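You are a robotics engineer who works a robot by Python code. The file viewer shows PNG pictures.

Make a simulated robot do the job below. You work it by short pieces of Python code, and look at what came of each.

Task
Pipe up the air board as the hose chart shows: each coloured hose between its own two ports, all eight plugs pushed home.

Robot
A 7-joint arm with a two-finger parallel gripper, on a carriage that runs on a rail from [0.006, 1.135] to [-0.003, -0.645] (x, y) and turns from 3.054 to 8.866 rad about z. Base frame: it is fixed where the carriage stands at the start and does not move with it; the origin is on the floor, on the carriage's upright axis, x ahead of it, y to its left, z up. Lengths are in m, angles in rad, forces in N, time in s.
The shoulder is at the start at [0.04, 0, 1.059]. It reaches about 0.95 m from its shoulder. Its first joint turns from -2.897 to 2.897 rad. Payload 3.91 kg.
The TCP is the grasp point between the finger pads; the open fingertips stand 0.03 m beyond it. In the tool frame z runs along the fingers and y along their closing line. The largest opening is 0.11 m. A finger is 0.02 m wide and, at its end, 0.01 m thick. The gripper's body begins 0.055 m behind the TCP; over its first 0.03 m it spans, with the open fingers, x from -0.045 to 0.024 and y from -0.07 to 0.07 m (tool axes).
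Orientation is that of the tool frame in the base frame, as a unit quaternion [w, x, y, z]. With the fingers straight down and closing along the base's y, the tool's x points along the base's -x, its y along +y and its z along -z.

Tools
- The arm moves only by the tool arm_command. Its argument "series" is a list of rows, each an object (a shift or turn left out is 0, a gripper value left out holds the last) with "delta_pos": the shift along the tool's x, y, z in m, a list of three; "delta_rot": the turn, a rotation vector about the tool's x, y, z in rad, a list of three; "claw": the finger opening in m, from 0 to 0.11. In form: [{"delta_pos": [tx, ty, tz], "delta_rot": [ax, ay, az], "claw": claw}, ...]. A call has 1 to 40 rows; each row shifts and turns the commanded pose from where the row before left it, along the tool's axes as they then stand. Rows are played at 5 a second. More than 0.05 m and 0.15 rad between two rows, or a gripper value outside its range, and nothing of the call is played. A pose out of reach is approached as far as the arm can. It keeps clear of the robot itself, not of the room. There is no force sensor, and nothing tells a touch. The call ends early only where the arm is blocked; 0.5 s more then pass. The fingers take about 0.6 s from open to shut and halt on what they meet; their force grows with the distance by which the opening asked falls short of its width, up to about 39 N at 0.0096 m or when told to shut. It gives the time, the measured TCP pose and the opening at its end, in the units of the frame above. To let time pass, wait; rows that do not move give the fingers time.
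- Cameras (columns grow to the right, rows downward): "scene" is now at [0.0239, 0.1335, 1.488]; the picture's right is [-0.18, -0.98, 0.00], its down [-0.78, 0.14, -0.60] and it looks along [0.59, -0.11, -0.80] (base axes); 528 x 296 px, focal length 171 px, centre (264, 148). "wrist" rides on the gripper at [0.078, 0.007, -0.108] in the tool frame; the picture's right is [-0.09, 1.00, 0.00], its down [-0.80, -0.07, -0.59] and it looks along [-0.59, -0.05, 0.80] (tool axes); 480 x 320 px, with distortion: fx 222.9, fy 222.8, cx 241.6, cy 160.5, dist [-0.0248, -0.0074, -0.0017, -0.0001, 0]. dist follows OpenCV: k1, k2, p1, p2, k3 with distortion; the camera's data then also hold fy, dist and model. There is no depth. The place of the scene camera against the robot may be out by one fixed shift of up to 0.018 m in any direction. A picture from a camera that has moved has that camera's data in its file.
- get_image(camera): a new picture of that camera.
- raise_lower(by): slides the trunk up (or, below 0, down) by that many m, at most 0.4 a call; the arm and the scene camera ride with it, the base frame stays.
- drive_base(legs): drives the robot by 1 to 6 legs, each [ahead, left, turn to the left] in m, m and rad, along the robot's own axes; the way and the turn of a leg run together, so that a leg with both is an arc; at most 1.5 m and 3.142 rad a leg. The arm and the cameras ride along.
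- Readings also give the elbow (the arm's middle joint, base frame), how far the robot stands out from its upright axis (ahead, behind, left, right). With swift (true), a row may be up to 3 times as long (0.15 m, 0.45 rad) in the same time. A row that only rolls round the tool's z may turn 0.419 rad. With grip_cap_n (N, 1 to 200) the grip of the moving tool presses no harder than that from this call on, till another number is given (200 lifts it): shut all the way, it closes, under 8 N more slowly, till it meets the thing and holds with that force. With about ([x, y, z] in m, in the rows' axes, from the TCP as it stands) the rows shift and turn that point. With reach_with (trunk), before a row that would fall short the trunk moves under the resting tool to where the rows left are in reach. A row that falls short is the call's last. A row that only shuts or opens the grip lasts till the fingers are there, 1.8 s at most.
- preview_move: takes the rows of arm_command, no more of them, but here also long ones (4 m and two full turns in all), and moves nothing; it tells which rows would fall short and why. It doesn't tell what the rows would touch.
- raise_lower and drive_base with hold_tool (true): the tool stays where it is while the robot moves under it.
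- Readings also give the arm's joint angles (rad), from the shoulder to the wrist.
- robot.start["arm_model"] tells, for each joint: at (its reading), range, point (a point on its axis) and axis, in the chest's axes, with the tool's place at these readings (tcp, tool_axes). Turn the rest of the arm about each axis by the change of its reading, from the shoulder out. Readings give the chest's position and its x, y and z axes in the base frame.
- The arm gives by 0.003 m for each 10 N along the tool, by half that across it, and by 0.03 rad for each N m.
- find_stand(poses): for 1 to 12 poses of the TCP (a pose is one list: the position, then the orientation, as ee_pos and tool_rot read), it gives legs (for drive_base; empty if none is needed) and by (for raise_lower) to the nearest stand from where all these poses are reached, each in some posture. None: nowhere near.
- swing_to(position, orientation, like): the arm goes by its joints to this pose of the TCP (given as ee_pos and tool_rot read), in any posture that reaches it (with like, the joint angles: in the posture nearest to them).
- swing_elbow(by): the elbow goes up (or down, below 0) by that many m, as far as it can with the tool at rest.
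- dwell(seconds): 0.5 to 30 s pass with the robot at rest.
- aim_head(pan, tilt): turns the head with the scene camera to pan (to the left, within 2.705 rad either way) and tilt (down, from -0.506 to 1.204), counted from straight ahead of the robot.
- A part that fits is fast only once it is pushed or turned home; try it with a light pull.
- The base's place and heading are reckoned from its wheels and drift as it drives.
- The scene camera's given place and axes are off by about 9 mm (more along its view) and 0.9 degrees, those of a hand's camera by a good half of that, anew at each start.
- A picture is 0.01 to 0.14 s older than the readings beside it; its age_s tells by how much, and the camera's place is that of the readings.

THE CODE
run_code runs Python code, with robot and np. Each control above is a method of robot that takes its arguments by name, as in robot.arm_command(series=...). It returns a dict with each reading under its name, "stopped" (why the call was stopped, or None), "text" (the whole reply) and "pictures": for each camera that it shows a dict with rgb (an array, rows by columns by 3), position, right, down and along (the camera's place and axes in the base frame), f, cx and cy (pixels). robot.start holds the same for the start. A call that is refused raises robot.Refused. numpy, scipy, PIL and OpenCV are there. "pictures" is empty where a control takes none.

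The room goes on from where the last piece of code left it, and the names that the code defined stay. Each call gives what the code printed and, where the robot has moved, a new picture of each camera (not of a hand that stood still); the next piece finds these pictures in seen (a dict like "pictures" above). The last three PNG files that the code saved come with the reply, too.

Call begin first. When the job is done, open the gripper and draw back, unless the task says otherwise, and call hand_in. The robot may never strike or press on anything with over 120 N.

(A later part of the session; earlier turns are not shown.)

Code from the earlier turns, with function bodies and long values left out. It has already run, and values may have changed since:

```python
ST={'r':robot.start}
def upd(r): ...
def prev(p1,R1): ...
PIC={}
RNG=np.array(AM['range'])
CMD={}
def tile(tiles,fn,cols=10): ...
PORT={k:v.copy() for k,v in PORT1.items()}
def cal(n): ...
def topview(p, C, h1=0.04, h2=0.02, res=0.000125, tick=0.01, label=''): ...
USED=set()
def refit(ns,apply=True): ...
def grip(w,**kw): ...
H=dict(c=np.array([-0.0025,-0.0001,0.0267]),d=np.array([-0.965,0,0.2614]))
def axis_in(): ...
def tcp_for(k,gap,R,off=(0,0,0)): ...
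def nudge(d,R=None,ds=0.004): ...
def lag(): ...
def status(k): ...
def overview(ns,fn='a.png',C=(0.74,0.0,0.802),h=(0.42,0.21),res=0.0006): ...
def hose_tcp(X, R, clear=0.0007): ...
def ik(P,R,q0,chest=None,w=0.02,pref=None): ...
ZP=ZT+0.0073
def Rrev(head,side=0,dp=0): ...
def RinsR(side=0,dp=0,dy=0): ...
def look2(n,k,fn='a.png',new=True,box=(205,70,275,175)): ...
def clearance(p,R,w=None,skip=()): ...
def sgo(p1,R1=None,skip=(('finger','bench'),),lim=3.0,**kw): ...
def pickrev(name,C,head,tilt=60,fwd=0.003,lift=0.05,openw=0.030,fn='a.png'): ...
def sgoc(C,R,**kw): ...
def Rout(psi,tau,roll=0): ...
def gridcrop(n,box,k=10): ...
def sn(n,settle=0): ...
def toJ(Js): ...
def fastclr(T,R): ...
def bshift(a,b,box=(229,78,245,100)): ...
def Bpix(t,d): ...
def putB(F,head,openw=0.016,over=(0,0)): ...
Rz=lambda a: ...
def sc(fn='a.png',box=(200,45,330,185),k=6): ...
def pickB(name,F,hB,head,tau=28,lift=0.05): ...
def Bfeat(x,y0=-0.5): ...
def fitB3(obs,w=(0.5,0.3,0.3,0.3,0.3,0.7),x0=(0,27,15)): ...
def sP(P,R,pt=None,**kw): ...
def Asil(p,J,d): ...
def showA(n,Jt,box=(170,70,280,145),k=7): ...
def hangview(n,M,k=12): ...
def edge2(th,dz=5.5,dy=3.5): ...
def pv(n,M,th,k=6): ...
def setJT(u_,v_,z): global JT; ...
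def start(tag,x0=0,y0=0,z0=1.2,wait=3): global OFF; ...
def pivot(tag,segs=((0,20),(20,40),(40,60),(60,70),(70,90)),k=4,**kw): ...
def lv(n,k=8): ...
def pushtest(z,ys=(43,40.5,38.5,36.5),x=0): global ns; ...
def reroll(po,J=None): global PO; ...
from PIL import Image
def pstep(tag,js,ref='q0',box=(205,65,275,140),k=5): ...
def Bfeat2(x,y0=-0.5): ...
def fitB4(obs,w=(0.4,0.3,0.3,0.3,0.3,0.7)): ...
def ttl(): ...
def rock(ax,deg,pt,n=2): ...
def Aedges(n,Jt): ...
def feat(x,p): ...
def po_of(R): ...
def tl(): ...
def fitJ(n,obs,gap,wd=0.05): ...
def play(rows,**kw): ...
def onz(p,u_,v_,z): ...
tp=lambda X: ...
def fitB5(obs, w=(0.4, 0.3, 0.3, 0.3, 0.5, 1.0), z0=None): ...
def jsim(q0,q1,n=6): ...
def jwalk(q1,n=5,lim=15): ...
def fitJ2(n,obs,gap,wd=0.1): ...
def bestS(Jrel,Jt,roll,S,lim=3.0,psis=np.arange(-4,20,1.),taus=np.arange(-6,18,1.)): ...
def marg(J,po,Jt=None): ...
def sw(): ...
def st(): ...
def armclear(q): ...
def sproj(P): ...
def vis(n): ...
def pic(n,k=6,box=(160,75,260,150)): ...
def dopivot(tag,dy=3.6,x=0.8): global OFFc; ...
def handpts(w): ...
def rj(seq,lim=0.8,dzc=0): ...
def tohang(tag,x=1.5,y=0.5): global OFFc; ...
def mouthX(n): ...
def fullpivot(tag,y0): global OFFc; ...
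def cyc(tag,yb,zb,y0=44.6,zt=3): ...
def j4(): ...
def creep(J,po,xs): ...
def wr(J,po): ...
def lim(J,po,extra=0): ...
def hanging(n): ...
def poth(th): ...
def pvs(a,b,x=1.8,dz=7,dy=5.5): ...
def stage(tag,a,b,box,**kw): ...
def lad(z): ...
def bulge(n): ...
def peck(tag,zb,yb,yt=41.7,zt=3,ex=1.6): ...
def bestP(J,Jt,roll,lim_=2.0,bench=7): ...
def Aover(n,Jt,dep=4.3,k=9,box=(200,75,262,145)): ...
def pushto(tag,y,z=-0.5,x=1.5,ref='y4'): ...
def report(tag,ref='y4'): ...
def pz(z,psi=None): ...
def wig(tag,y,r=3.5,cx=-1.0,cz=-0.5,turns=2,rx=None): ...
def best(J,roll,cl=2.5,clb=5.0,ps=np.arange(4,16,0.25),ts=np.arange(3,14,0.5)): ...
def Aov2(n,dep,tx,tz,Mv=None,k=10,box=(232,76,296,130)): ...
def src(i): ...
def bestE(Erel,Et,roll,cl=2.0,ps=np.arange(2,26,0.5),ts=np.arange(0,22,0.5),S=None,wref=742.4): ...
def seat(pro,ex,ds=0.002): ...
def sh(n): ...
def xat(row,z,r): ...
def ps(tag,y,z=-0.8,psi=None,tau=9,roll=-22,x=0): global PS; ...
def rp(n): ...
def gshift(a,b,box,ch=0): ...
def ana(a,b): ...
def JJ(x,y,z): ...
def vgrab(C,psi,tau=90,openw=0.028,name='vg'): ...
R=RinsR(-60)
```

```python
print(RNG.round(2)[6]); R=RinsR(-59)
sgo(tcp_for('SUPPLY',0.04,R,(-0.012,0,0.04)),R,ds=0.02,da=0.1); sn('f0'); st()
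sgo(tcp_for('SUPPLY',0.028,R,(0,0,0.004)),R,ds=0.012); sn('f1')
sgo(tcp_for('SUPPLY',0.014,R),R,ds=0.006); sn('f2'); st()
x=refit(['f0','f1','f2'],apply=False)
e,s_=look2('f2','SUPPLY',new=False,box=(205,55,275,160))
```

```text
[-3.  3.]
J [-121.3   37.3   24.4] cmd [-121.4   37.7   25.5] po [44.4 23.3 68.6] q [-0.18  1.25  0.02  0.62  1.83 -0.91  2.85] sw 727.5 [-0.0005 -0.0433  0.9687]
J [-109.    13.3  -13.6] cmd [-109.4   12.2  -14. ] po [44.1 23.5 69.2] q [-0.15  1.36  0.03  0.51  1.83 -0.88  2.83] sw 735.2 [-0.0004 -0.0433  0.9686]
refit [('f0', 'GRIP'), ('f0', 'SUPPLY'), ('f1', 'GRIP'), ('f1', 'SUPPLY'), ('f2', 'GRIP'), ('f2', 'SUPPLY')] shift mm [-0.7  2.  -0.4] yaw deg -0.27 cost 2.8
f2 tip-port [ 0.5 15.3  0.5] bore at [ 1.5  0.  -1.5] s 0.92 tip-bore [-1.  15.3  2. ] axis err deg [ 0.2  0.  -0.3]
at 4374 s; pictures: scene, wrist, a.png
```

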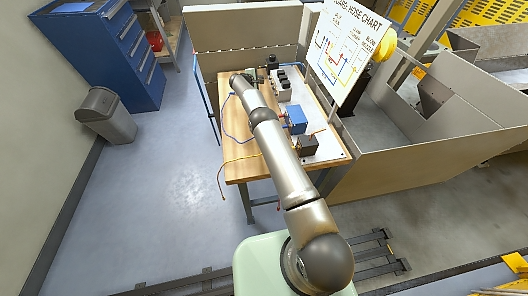

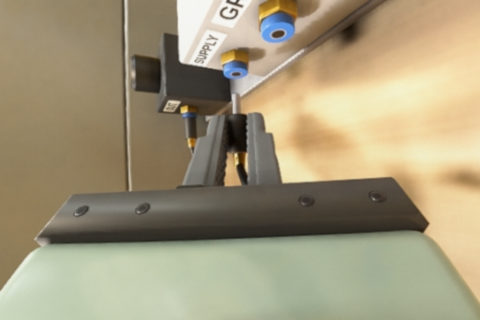

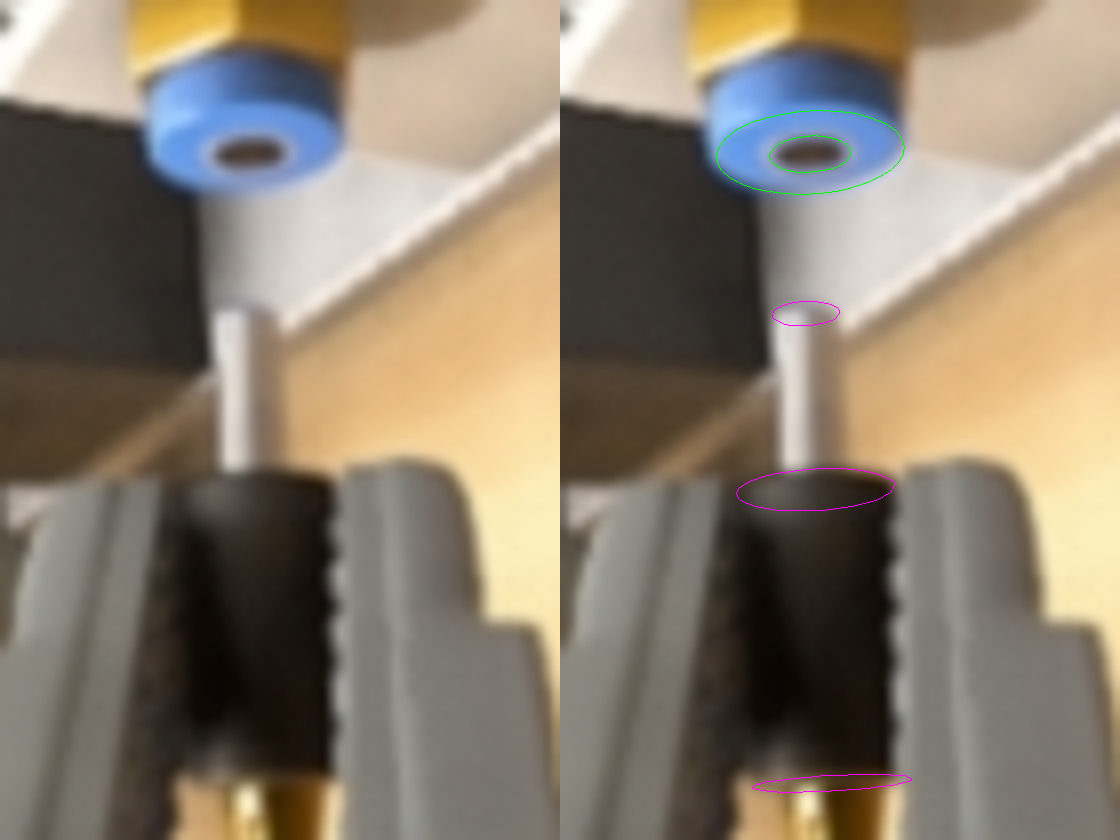

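```python
for k in PORT: PORT[k]=PORT[k]+np.array([-0.0005,0.0012,-0.0004])
e,s_=look2('f2','SUPPLY',new=False,fn=None)
nudge([-e[0],0.007-e[1],-e[2]],ds=0.004); e,s_=look2('f3','SUPPLY',fn=None)
nudge([-0.6*e[0],0.004-e[1],-0.6*e[2]],ds=0.003); e,s_=look2('f4','SUPPLY',box=(205,60,275,160)); status('SUPPLY')
```

```text
f2 tip-port [ 1.  14.1  0.9] bore at [-0.3  0.   0.2] s 0.91 tip-bore [ 1.3 14.1  0.7] axis err deg [ 0.2  0.  -0.3]
f3 tip-port [-0.9  6.1 -0.2] bore at [-1.9  0.   0.8] s 0.86 tip-bore [ 0.9  6.1 -1.1] axis err deg [ 0.1  0.  -0.2]
f4 tip-port [-1.3  4.3  0. ] bore at [-3.8  0.   1.1] s 0.85 tip-bore [ 2.4  4.3 -1. ] axis err deg [ 0.1  0.  -0.3]
tip meas [-1.4  4.3 -0. ] cmd [-1.3  3.9  0.4] lag [-0.1  0.4 -0.4] rot [0.23 0.05 0.03] w 0.0135
at 4376 s; pictures: scene, wrist, a.png
```

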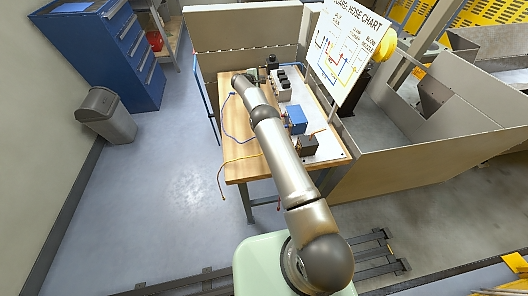

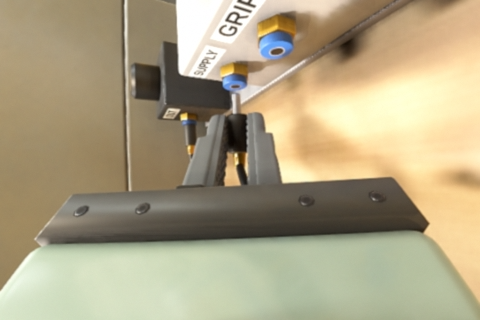

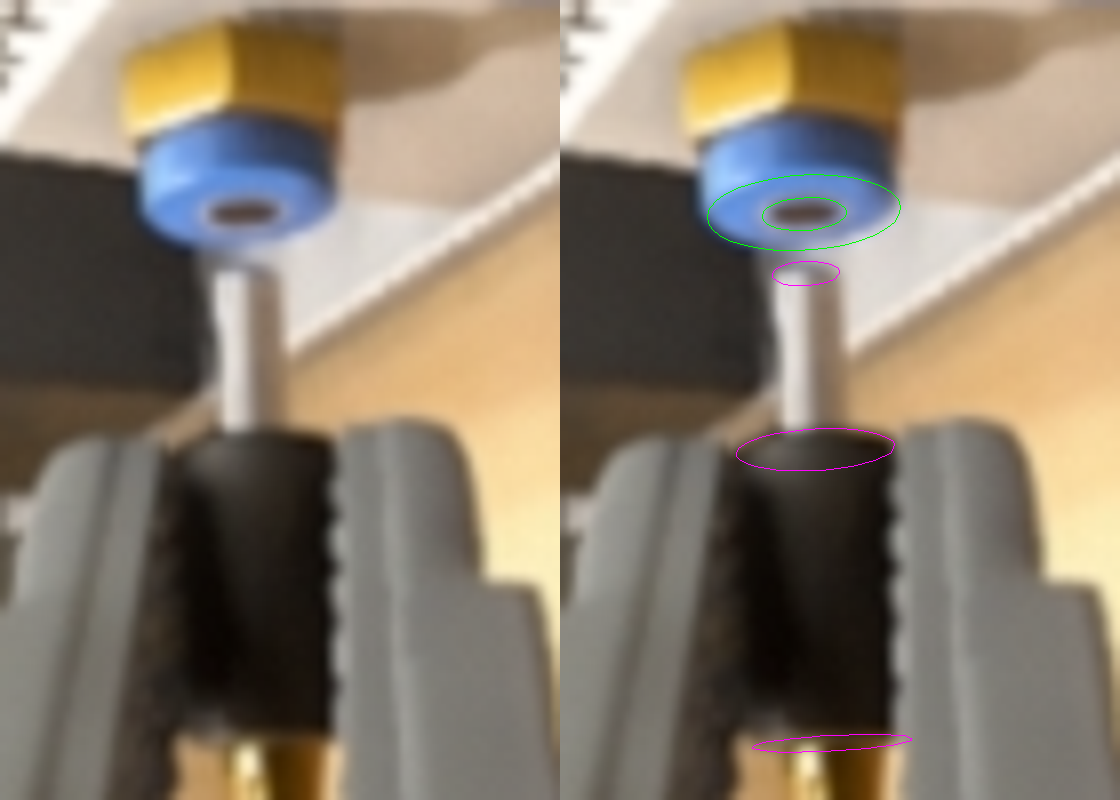

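```python
for k in PORT: PORT[k]=PORT[k]+np.array([0.0,-0.0007,0])
ax=axis_in(); nudge([0.0014,0,-0.0009])
BI=(212,72,262,125)
def ins(k,tag,n,step=1.5,stop=3.0):
    ims=[]
    for i in range(n):
        nudge(ax*step/1000,ds=0.002); nm='%s%d'%(tag,i); sn(nm); status(k); im=gridcrop(nm,BI,6); ims.append(im)
        tm,tc,rv=lag()
        if (tm-tc)[1]*1000>stop: break
    tile(ims,'a.png',5)
ins('SUPPLY','ia',8)
```

```text
tip meas [-0.5  3.1 -1.6] cmd [ 0.1  3.1 -0.5] lag [-0.6 -0.  -1.1] rot [0.2  0.06 0.05] w 0.0135
tip meas [-0.5  1.9 -1.1] cmd [ 0.1  1.6 -0.5] lag [-0.7  0.3 -0.6] rot [ 0.22 -0.01  0.04] w 0.0135
tip meas [-0.7 -0.  -0.9] cmd [ 0.1  0.1 -0.5] lag [-0.8 -0.1 -0.5] rot [0.19 0.   0.05] w 0.0135
tip meas [ 0.1 -2.  -1.1] cmd [ 0.1 -1.4 -0.5] lag [-0.  -0.7 -0.6] rot [0.14 0.04 0.04] w 0.0135
tip meas [ 0.4 -2.9 -1.4] cmd [ 0.1 -2.9 -0.5] lag [ 0.2 -0.  -0.9] rot [0.17 0.08 0.07] w 0.0135
tip meas [ 0.8 -4.8 -1.1] cmd [ 0.1 -4.4 -0.5] lag [ 0.7 -0.4 -0.6] rot [ 0.09 -0.1   0.34] w 0.0135
tip meas [ 0.9 -5.5  0.2] cmd [ 0.1 -5.9 -0.5] lag [0.8 0.3 0.7] rot [ 0.19 -0.19  0.45] w 0.0135
tip meas [ 1.1 -6.3  0.1] cmd [ 0.1 -7.4 -0.5] lag [1.  1.1 0.6] rot [ 0.2  -0.21  0.72] w 0.0135
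at 4381 s; pictures: scene, wrist, a.png
```

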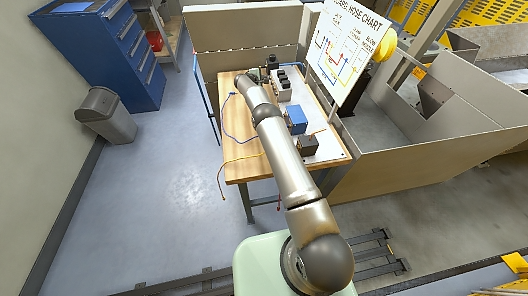

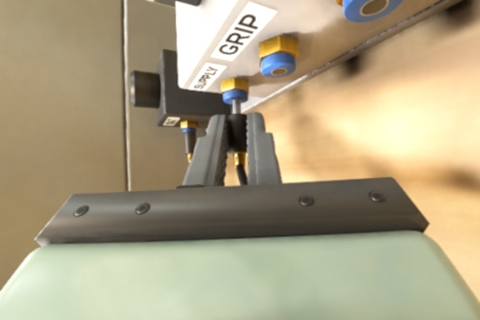

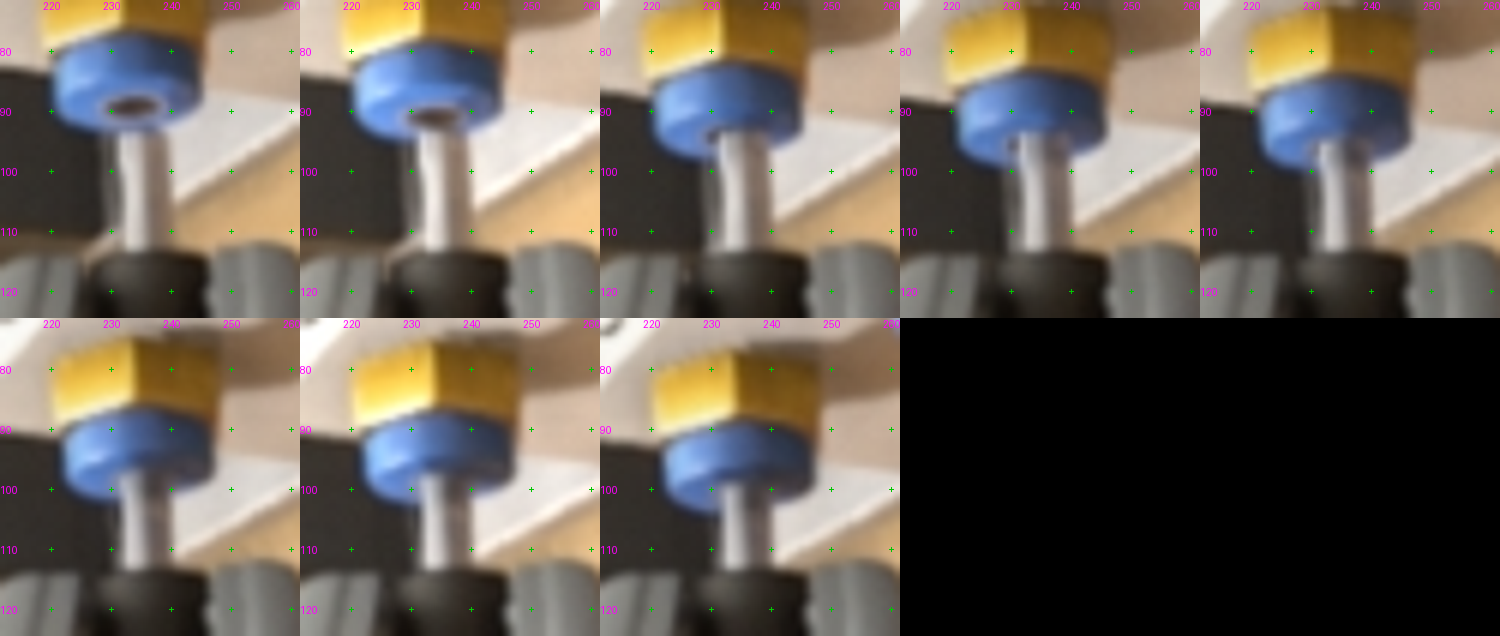

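```python
nudge([0.001,0,0.0008]); BI=(212,80,262,130); ins('SUPPLY','ib',10,step=1.65,stop=10)
```

```text
tip meas [ 1.2 -5.7 -0.5] cmd [ 1.1 -9.   0.3] lag [ 0.1  3.3 -0.8] rot [0.33 0.   0.45] w 0.0135
tip meas [ 1.1 -8.6 -0.2] cmd [  1.1 -10.7   0.3] lag [-0.   2.1 -0.5] rot [0.43 0.07 0.5 ] w 0.0135
tip meas [ 1.5 -9.8 -0.7] cmd [  1.1 -12.3   0.3] lag [ 0.4  2.5 -1. ] rot [ 0.38 -0.06  0.47] w 0.0135
tip meas [  1.6 -10.2  -0.2] cmd [  1.1 -14.    0.3] lag [ 0.5  3.8 -0.5] rot [ 0.4  -0.06  0.53] w 0.0135
tip meas [  1.3 -11.4  -1. ] cmd [  1.1 -15.6   0.3] lag [ 0.2  4.2 -1.3] rot [0.34 0.   0.44] w 0.0135
tip meas [  1.2 -11.6  -1.1] cmd [  1.1 -17.3   0.3] lag [ 0.1  5.7 -1.5] rot [ 0.35 -0.01  0.56] w 0.0135
tip meas [  1.5 -12.5  -0.9] cmd [  1.1 -18.9   0.3] lag [ 0.4  6.4 -1.2] rot [ 0.4  -0.05  0.69] w 0.0135
tip meas [  0.9 -12.5  -0.5] cmd [  1.1 -20.6   0.3] lag [-0.2  8.1 -0.8] rot [0.53 0.06 0.69] w 0.0135
tip meas [  1.1 -12.7   0. ] cmd [  1.1 -22.2   0.3] lag [-0.   9.5 -0.3] rot [0.65 0.07 0.78] w 0.0135
tip meas [  1.  -15.1  -0.4] cmd [  1.1 -23.9   0.3] lag [-0.1  8.7 -0.7] rot [0.59 0.07 0.71] w 0.0135
at 4385 s; pictures: scene, wrist, a.png
```

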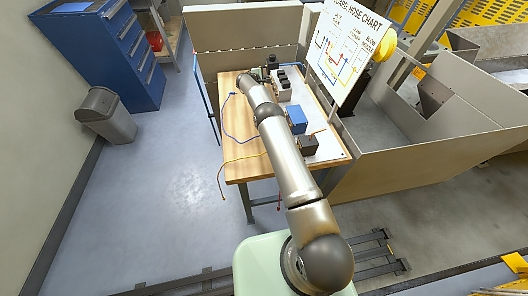

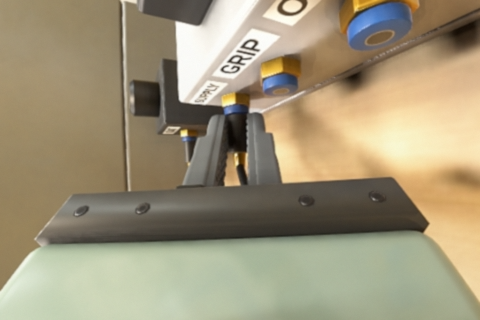

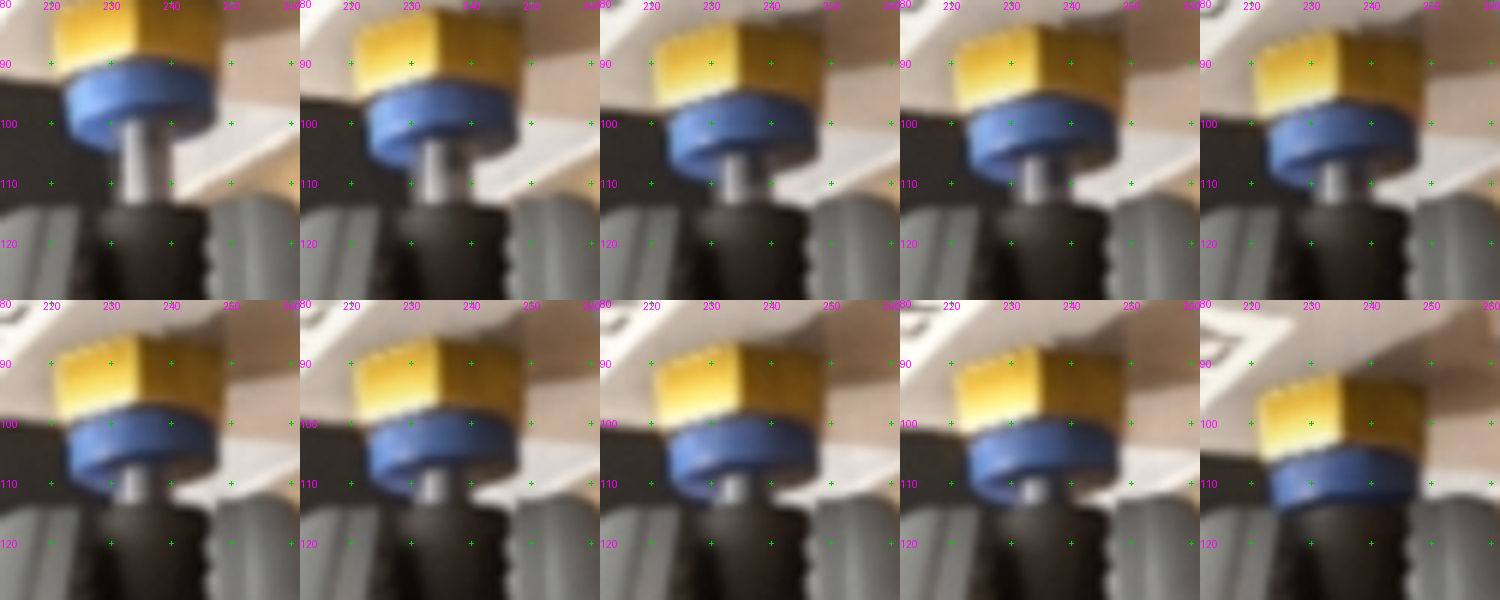

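```python
def finish(k,tag,extra=2):
    ims=[]
    def s_(nm): sn(nm); status(k); ims.append(gridcrop(nm,BI,6))
    for i in range(extra): nudge(ax*0.0012,ds=0.002); s_(tag+'p%d'%i)
    tm,tc,rv=lag(); d0=(tm-tc)[1]
    nudge(-ax*(d0-0.0005),ds=0.003); s_(tag+'n')
    nudge(-ax*0.004,ds=0.002); upd(robot.dwell(seconds=1.0)); s_(tag+'pull')
    nudge(ax*0.004,ds=0.002); s_(tag+'back')
    tile(ims,'a.png',5)
finish('SUPPLY','ic')
```

```text
tip meas [  0.9 -16.1  -0.4] cmd [  1.1 -25.1   0.3] lag [-0.2  9.  -0.7] rot [0.59 0.07 0.65] w 0.0135
tip meas [  0.8 -15.8  -0.7] cmd [  1.1 -26.3   0.3] lag [-0.3 10.5 -1. ] rot [0.58 0.13 0.8 ] w 0.0135
tip meas [  1.5 -16.   -0.1] cmd [  1.1 -16.3   0.3] lag [ 0.4  0.3 -0.4] rot [0.27 0.04 0.38] w 0.0135
tip meas [  1.5 -15.7  -0.1] cmd [  1.1 -12.3   0.3] lag [ 0.4 -3.4 -0.4] rot [ 0.16  0.02 -0.2 ] w 0.0135
tip meas [  1.4 -15.3   0.3] cmd [  1.1 -16.3   0.3] lag [ 0.3  1.  -0. ] rot [0.32 0.08 0.02] w 0.0135
at 4389 s; pictures: scene, wrist, a.png
```

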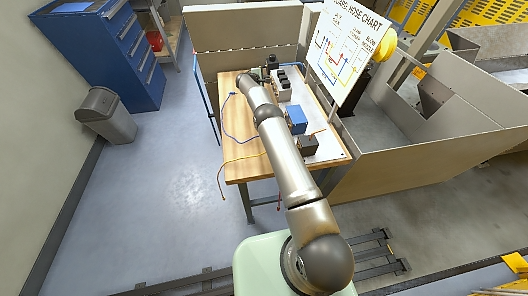

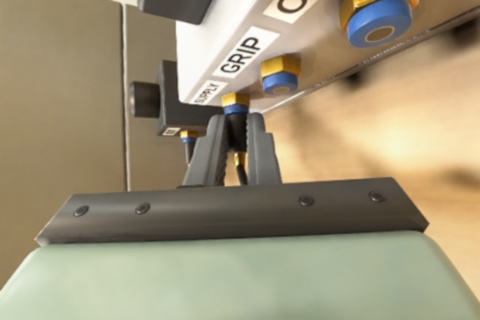

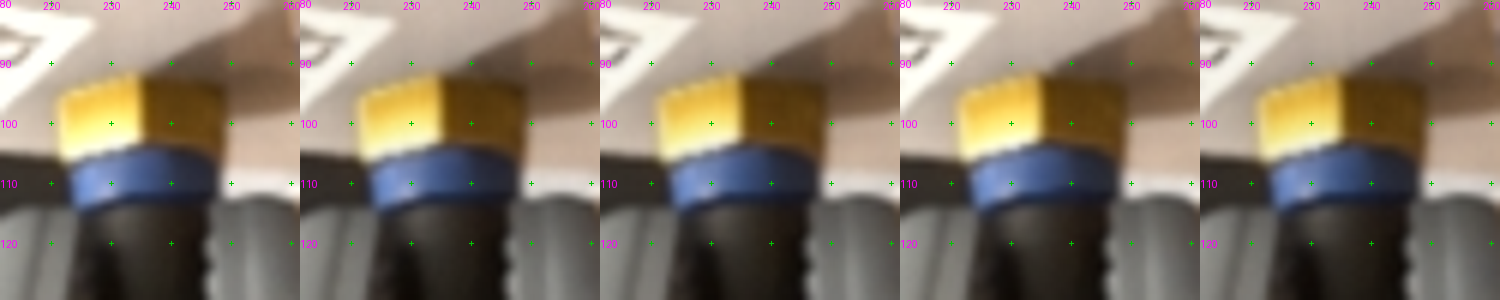

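```python
grip(0.028); upd(robot.dwell(seconds=0.4)); R=CMD['R']
nudge(-R[:,2]*0.012+[0,0.003,0],ds=0.005); nudge(-R[:,2]*0.03+[0,0.003,0.006],ds=0.01); sn('j0'); USED.add('SUPPLY')
sgo(CMD['p']-R[:,2]*0.02+[0,0,0.05],Rrev(-80,-40),ds=0.02,claw=0.07); sn('j1')
sgo([0.80,0.03,0.95],Rout(10,55,0),ds=0.03,claw=0.09); sn('j2'); st()
sgo([0.74,0.03,0.96],Rout(0,78,0),ds=0.03); sn('j3')
overview(['j1','j2','j3'],'a.png',C=(0.85,0.0,0.802),h=(0.28,0.19),res=0.0004)
gridcrop('j0',(170,50,310,170),6).save('b.png')
```

```text
Traceback (most recent call last):
  File "code611", line 1, in <module>
    grip(0.028); upd(robot.dwell(seconds=0.4)); R=CMD['R']
                     ~~~~~~~~~~~^^^^^^^^^^^^^
Refused: 0.4 is not a number from 0.5 to 30
at 4390 s; pictures: scene, wrist
```

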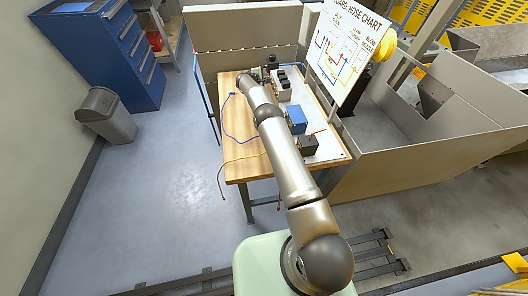

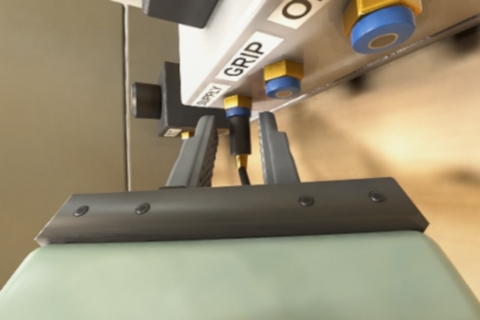

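```python
R=CMD['R']
nudge(-R[:,2]*0.012+[0,0.003,0],ds=0.005); nudge(-R[:,2]*0.03+[0,0.003,0.006],ds=0.01); sn('j0'); USED.add('SUPPLY')
sgo(CMD['p']-R[:,2]*0.02+[0,0,0.05],Rrev(-80,-40),ds=0.02,claw=0.07); sn('j1')
sgo([0.80,0.03,0.95],Rout(10,55,0),ds=0.03,claw=0.09); sn('j2'); st()
sgo([0.74,0.03,0.96],Rout(0,78,0),ds=0.03); sn('j3')
overview(['j1','j2','j3'],'a.png',C=(0.85,0.0,0.802),h=(0.28,0.19),res=0.0004)
gridcrop('j0',(170,50,310,170),6).save('b.png')
```

```text
J [-207.2  143.7   46.7] cmd [-208.8  145.9   46.5] po [10.4 55.1 -0.5] q [ 0.18  0.9   0.67  1.1   2.15 -0.83  0.83] sw 670.5 [-0.0009 -0.0442  0.9706]
at 4397 s; pictures: scene, wrist, a.png, b.png
```

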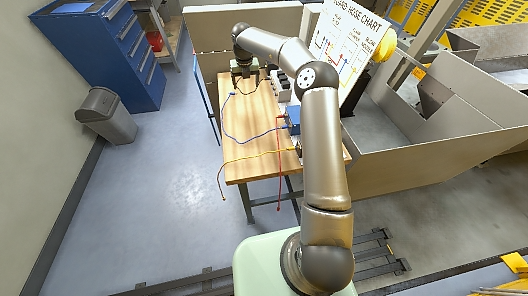

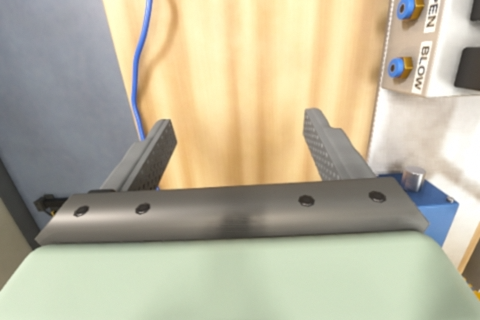

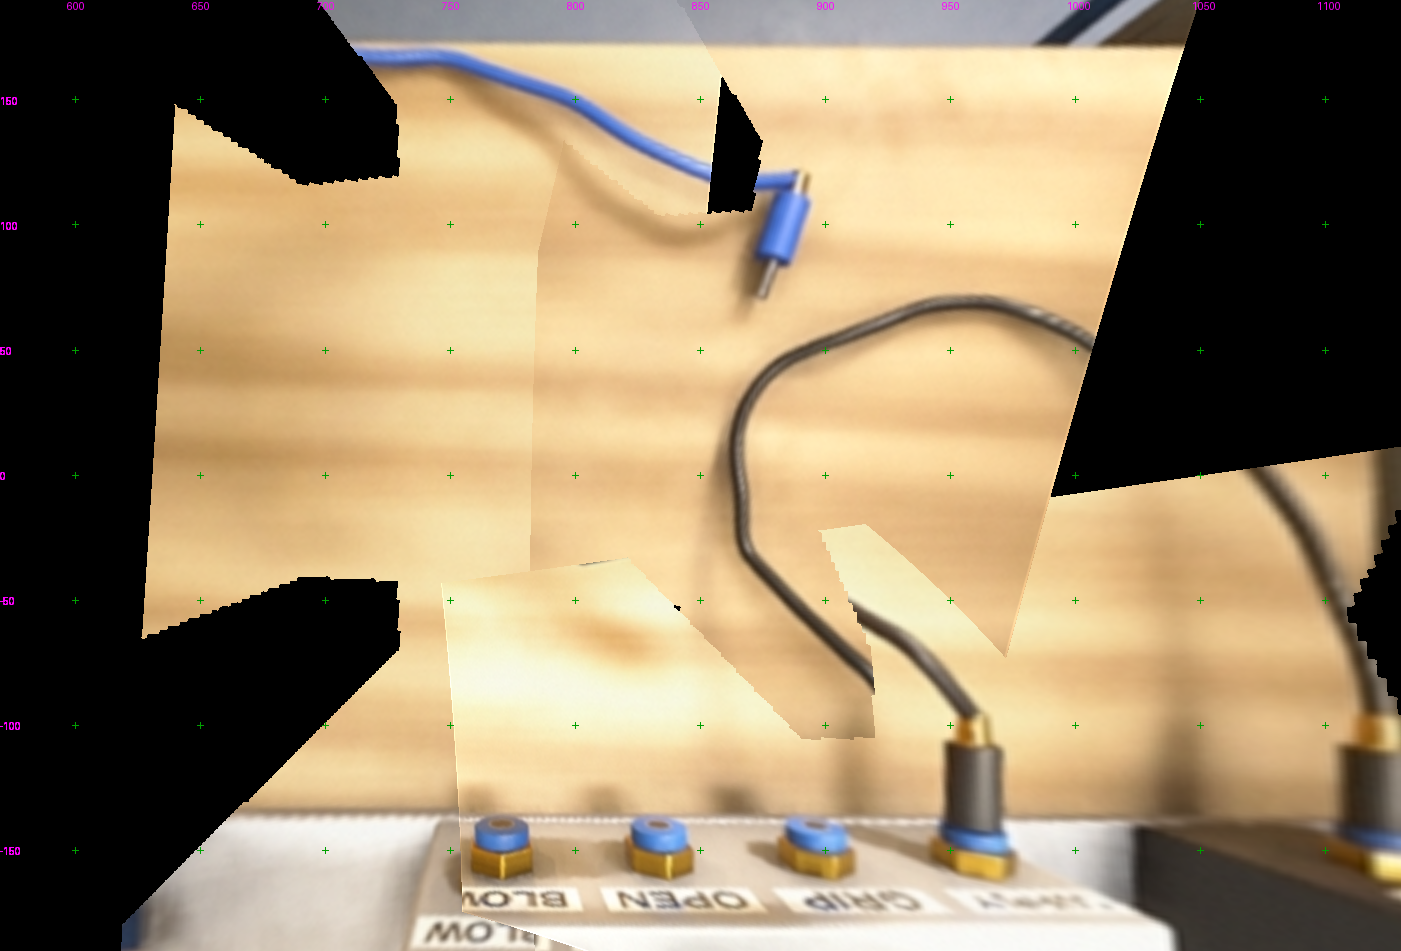

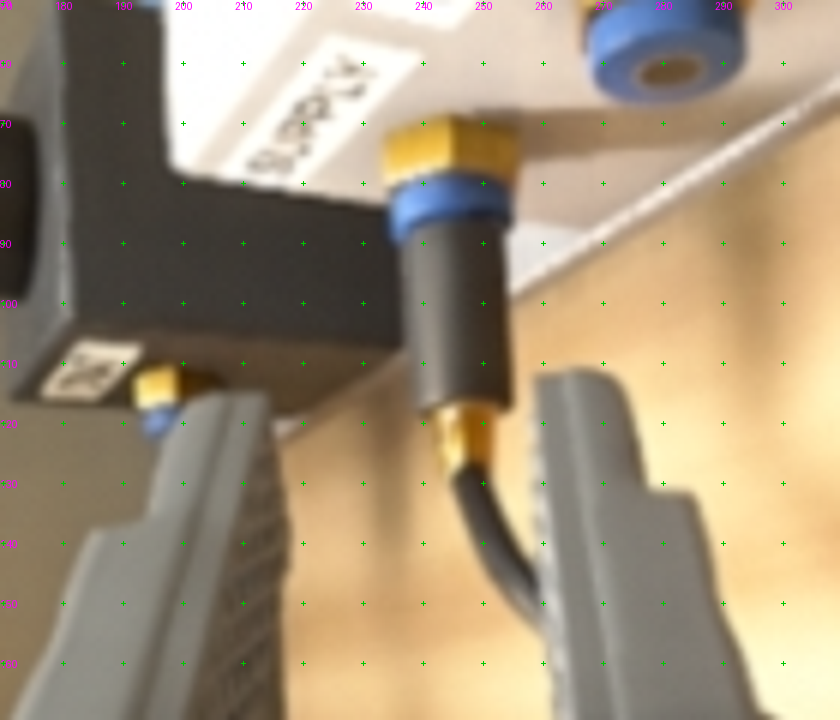

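```python
R=Rout(25,60,0)
sgo([0.785,0.135,0.89],R,ds=0.03,claw=0.05); sn('l0'); st()
sgo([0.795,0.150,0.865],R,ds=0.02,claw=0.04); sn('l1')
tile([topview(cal(n),[0.83,0.125,0.8013],0.08,0.05,0.0002,label=n) for n in ('j2','l0','l1')],'a.png',2)
```

```text
J [-229.9  243.9  -17.8] cmd [-231.6  243.2  -17.3] po [24.8 59.9  0.2] q [-0.1   1.05  0.56  0.91  2.14 -1.04  1.18] sw 698.5 [-0.001  -0.0443  0.9707]
at 4399 s; pictures: scene, wrist, a.png
```

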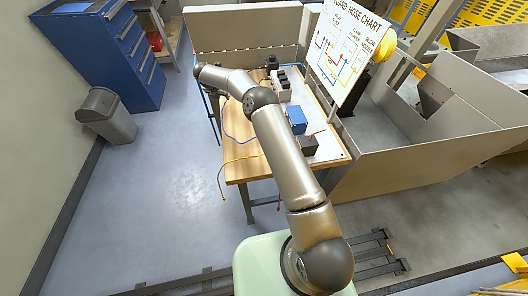

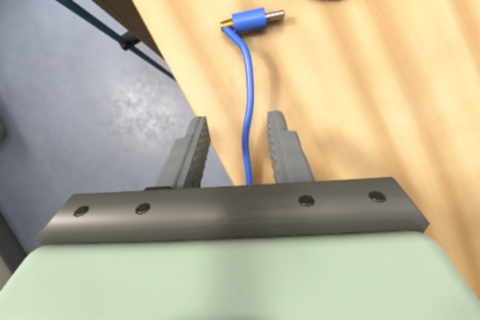

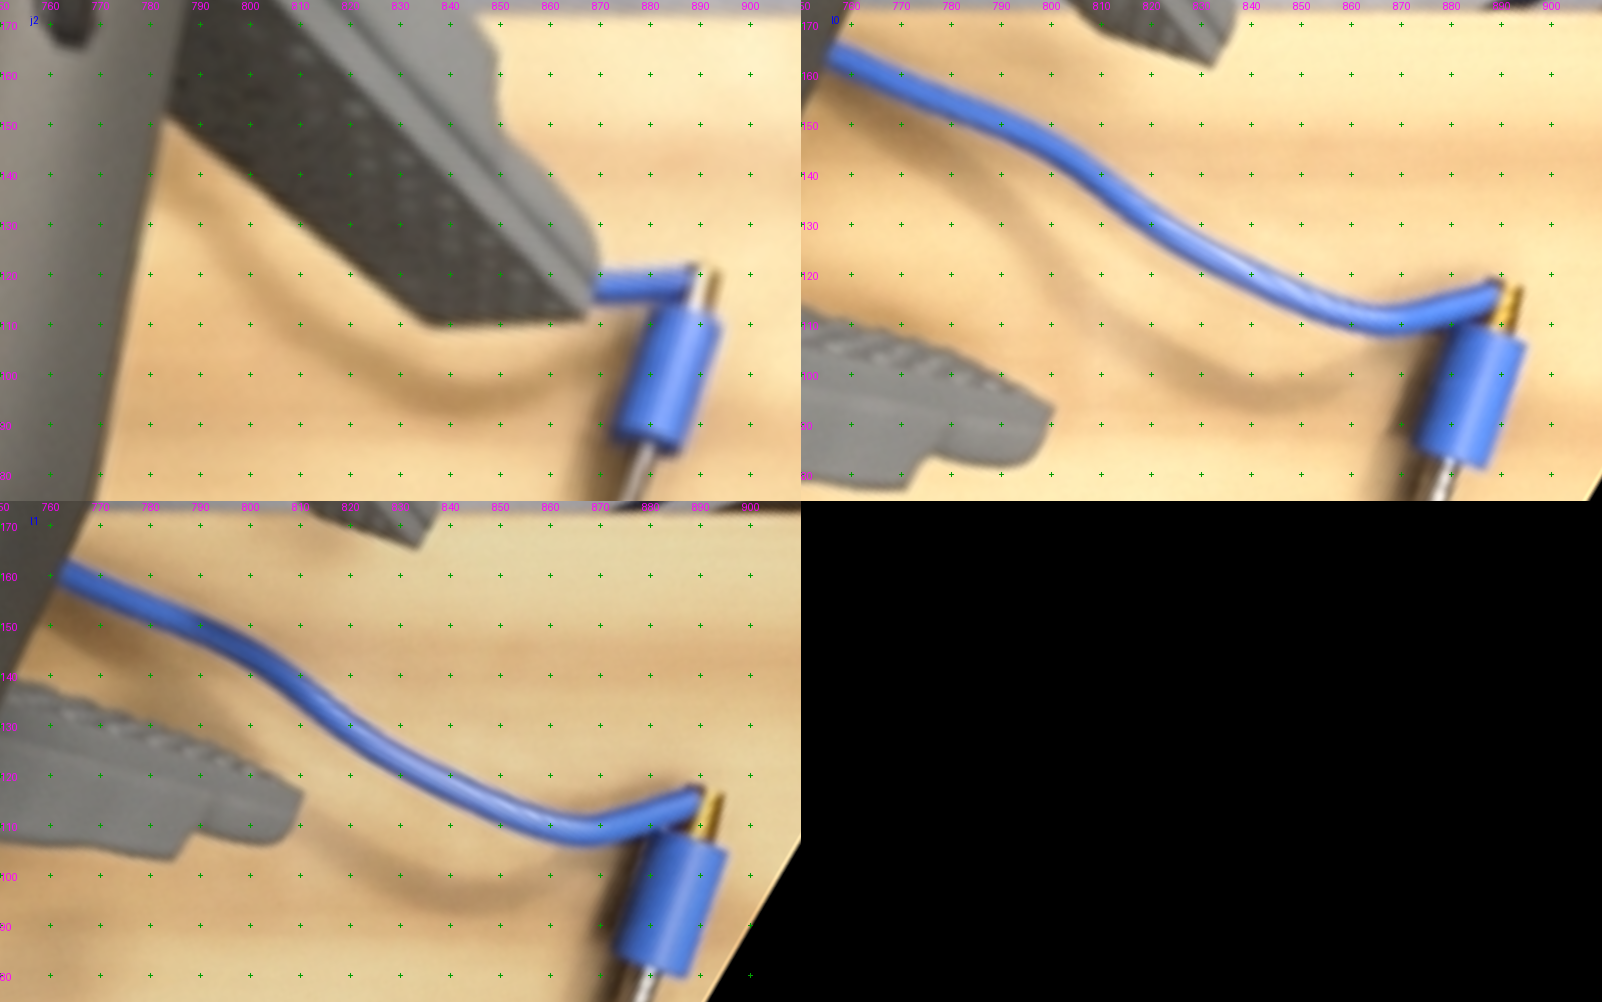

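```python
R=Rout(30,60,0); T=hose_tcp(np.array([0.818,0.133]),R,0.002)
sgo(T+[0,0,0.012],R,ds=0.008,claw=0.03); sgo(T,R,ds=0.004); grip(0.0,grip_cap_n=20); print(ST['r']['grip_width']); sn('l2')
zh=T[2]
sgo([0.77,0.115,zh+0.003],Rout(32,62,0),ds=0.012); sn('l3')
sgo([0.71,0.075,zh+0.003],Rout(35,65,0),ds=0.012); sn('l4')
sgo([0.67,0.045,zh+0.003],Rout(35,65,0),ds=0.012); sn('l5')
tile([Image.fromarray(PIC[n]['rgb']).crop((100,0,400,200)).resize((600,400)) for n in ('l2','l3','l4','l5')],'a.png',2)
```

```text
0.0054
at 4408 s; pictures: scene, wrist, a.png
```

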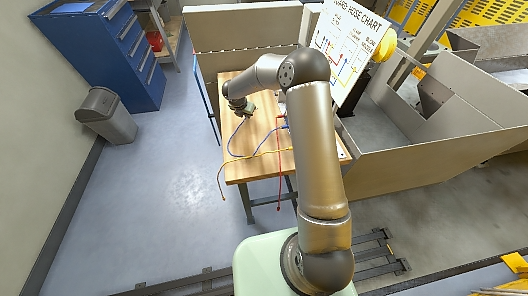

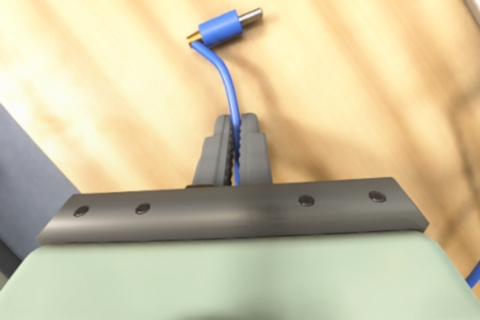

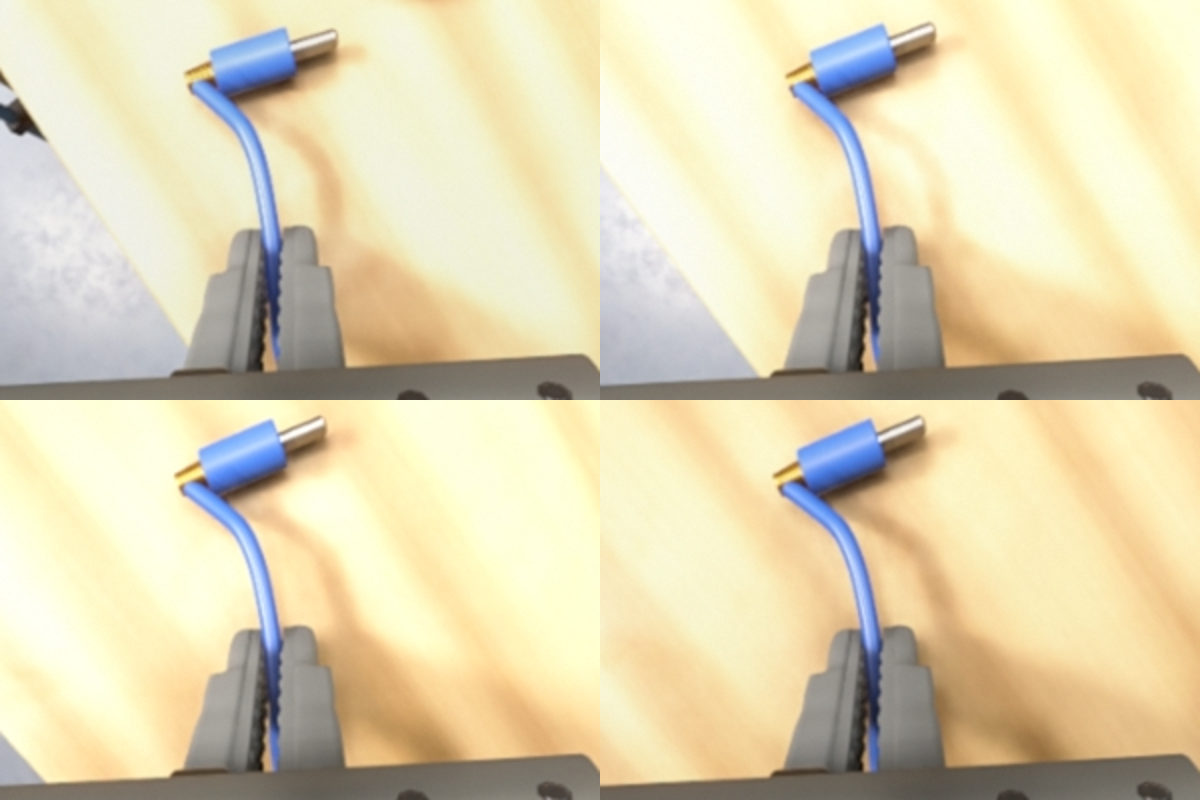

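```python
sgo([0.635,0.012,zh+0.002],Rout(0,68,0),ds=0.01,da=0.08); sn('l6'); grip(0.014); upd(robot.dwell(seconds=0.8)); grip(0.03); sgo(CMD['p']+[0,0,0.05],ds=0.012); sn('l7')
sgo([0.68,0.03,0.90],Rout(40,60,0),ds=0.02,da=0.12,claw=0.06); sn('l8')
tile([topview(cal(n),[0.72,0.01,ZP],0.07,0.06,0.0002,label=n) for n in ('l7','l8')],'a.png',2)
```

```text
at 4415 s; pictures: scene, wrist, a.png
```

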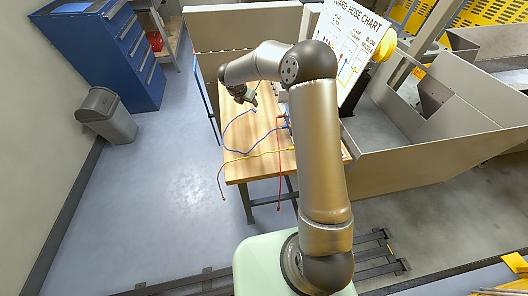

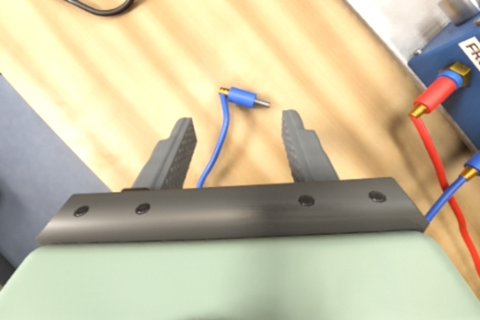

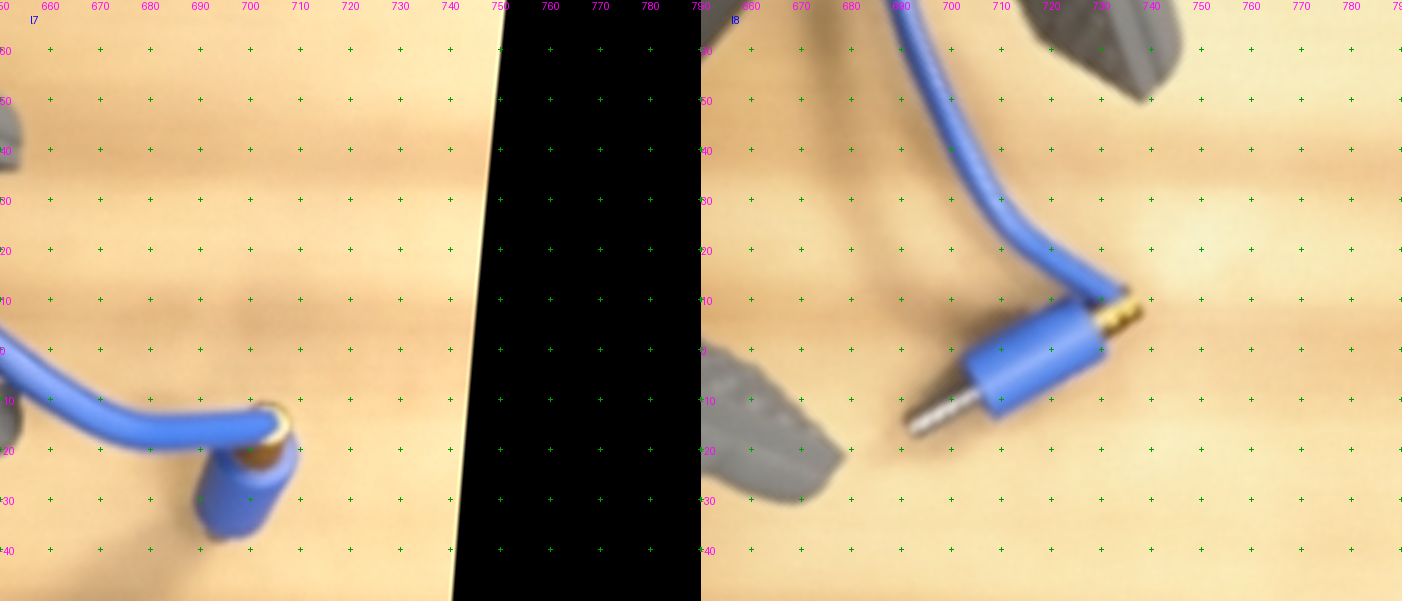

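```python
sgo([0.70,0.01,0.90],Rout(60,85,0),ds=0.02,da=0.13); st()
R=Rout(140,90,0); print(prev([0.713,-0.004,0.88],R))
sgo([0.713,-0.004,0.885],Rout(100,90,0),ds=0.02,da=0.13); st()
print(prev([0.713,-0.004,0.87],R))
```

```text
J [-346.6  126.7  -18.9] cmd [-346.4  125.2  -18.3] po [58.2 85.1  2.1] q [ 0.2   0.9   0.62  1.11  2.55 -1.25  1.46] sw 668.2 [-0.0002 -0.0442  0.9692]
every row is in reach
J [-340.6  115.   -33.4] cmd [-339.9  115.2  -33.6] po [-179.3   89.7  -80.7] q [ 0.26  1.01  0.72  1.    2.53 -1.33  2.09] sw 686.5 [-0.0008 -0.0434  0.969 ]
every row is in reach
at 4418 s; pictures: scene, wrist
```

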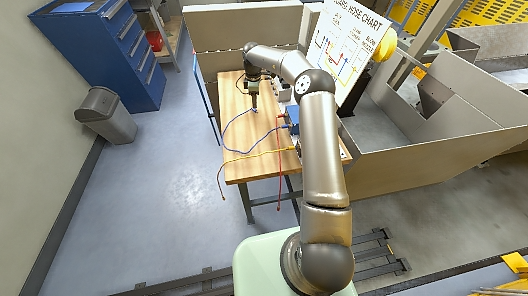

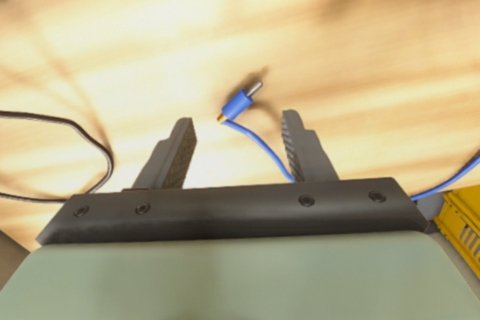

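```python
sgo([0.713,-0.004,0.865],Rout(143,90,0),ds=0.015,da=0.13,claw=0.03); st(); sn('m0')
topview(cal('m0'),[0.717,0.0,ZP],0.045,0.04,0.000125).save('a.png')
```

```text
J [-342.9  117.6  -53.1] cmd [-342.8  117.3  -53.6] po [81.8 89.8 61.5] q [ 0.23  1.01  0.65  1.02  2.57 -1.27  2.84] sw 682.1 [-0.0006 -0.0435  0.9693]
at 4420 s; pictures: scene, wrist, a.png
```

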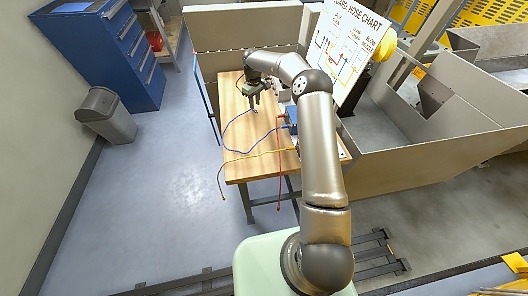

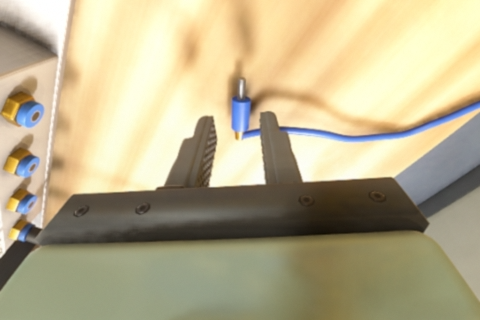

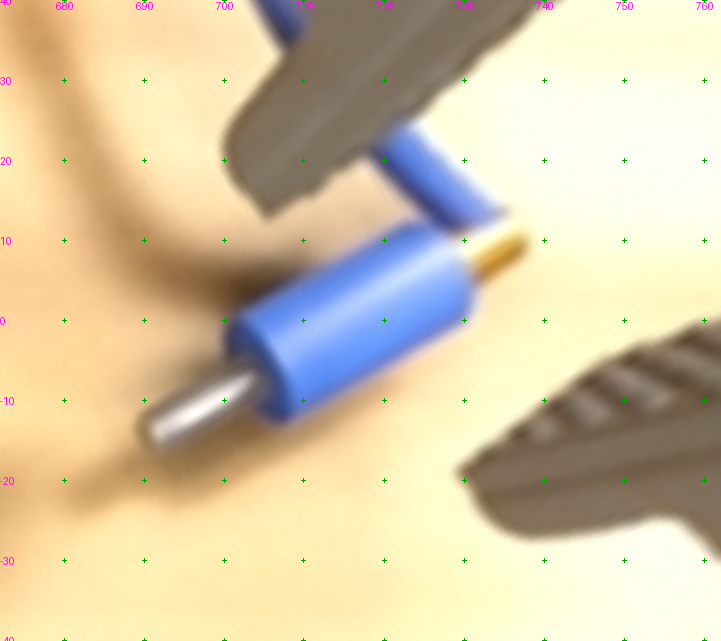

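```python
T=vgrab((0.7135,-0.001),145,openw=0.026,name='mb'); zh=T[2]
sgo([0.713,-0.003,zh+0.008],ds=0.005); sgo([0.725,-0.015,zh+0.010],Rout(100,90,0),ds=0.01,da=0.12); sgo([0.74,-0.025,zh+0.008],Rout(60,88,0),ds=0.01,da=0.12); sn('mbd'); st()
tile([gridcrop('mb'+n,(190,85,290,185),5) for n in 'bcd'],'a.png',3)
```

```text
w 0.0135
J [-309.4   92.5  -82.2] cmd [-308.5   92.7  -81.6] po [65.  88.3 -5.3] q [ 0.28  1.17  0.85  0.88  2.33 -1.34  1.4 ] sw 701.2 [-0.0006 -0.0436  0.9693]
at 4428 s; pictures: scene, wrist, a.png
```

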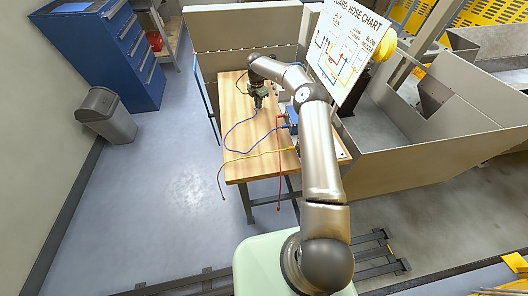

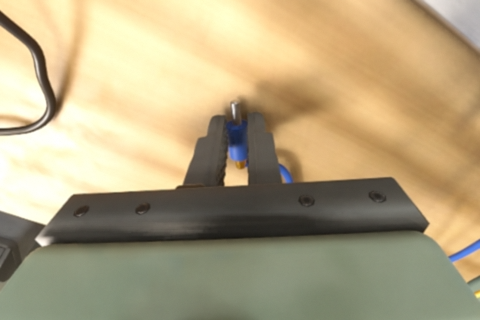

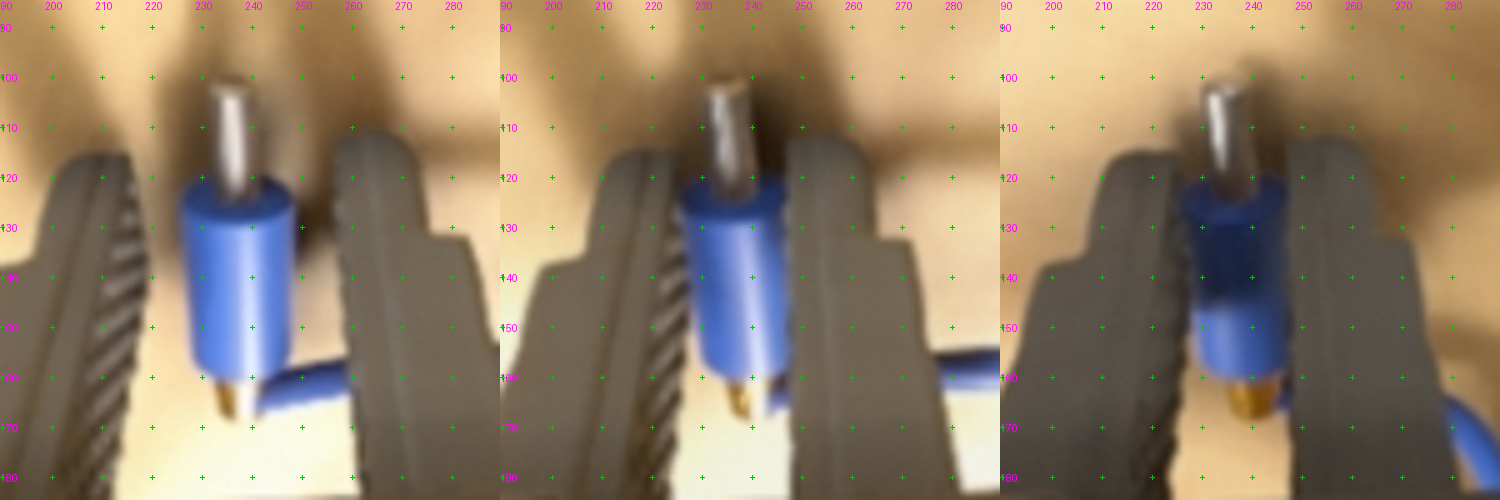

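```python
R=Rout(60,88,0); X=(CMD['p']+R@np.array([-0.01,0,0.03]))[:2]
sgo(hose_tcp(X,R,0.0007),R,ds=0.003); grip(0.0,grip_cap_n=2); grip(0.0165); upd(robot.dwell(seconds=0.6)); sn('n0')
for i,tau in enumerate((76,63,50)):
    R=Rout(60,tau,0); sgo(hose_tcp(X,R,0.0007),R,ds=0.003,da=0.06); sn('n%d'%(i+1))
tile([gridcrop('n%d'%i,(200,75,290,185),4) for i in range(4)],'a.png',4)
topview(cal('n3'),[X[0],X[1],ZP],0.04,0.04,0.000125).save('b.png'); print(X,ST['r']['grip_width'])
```

```text
[ 0.7353 -0.0174] 0.0167
at 4440 s; pictures: scene, wrist, a.png, b.png
```

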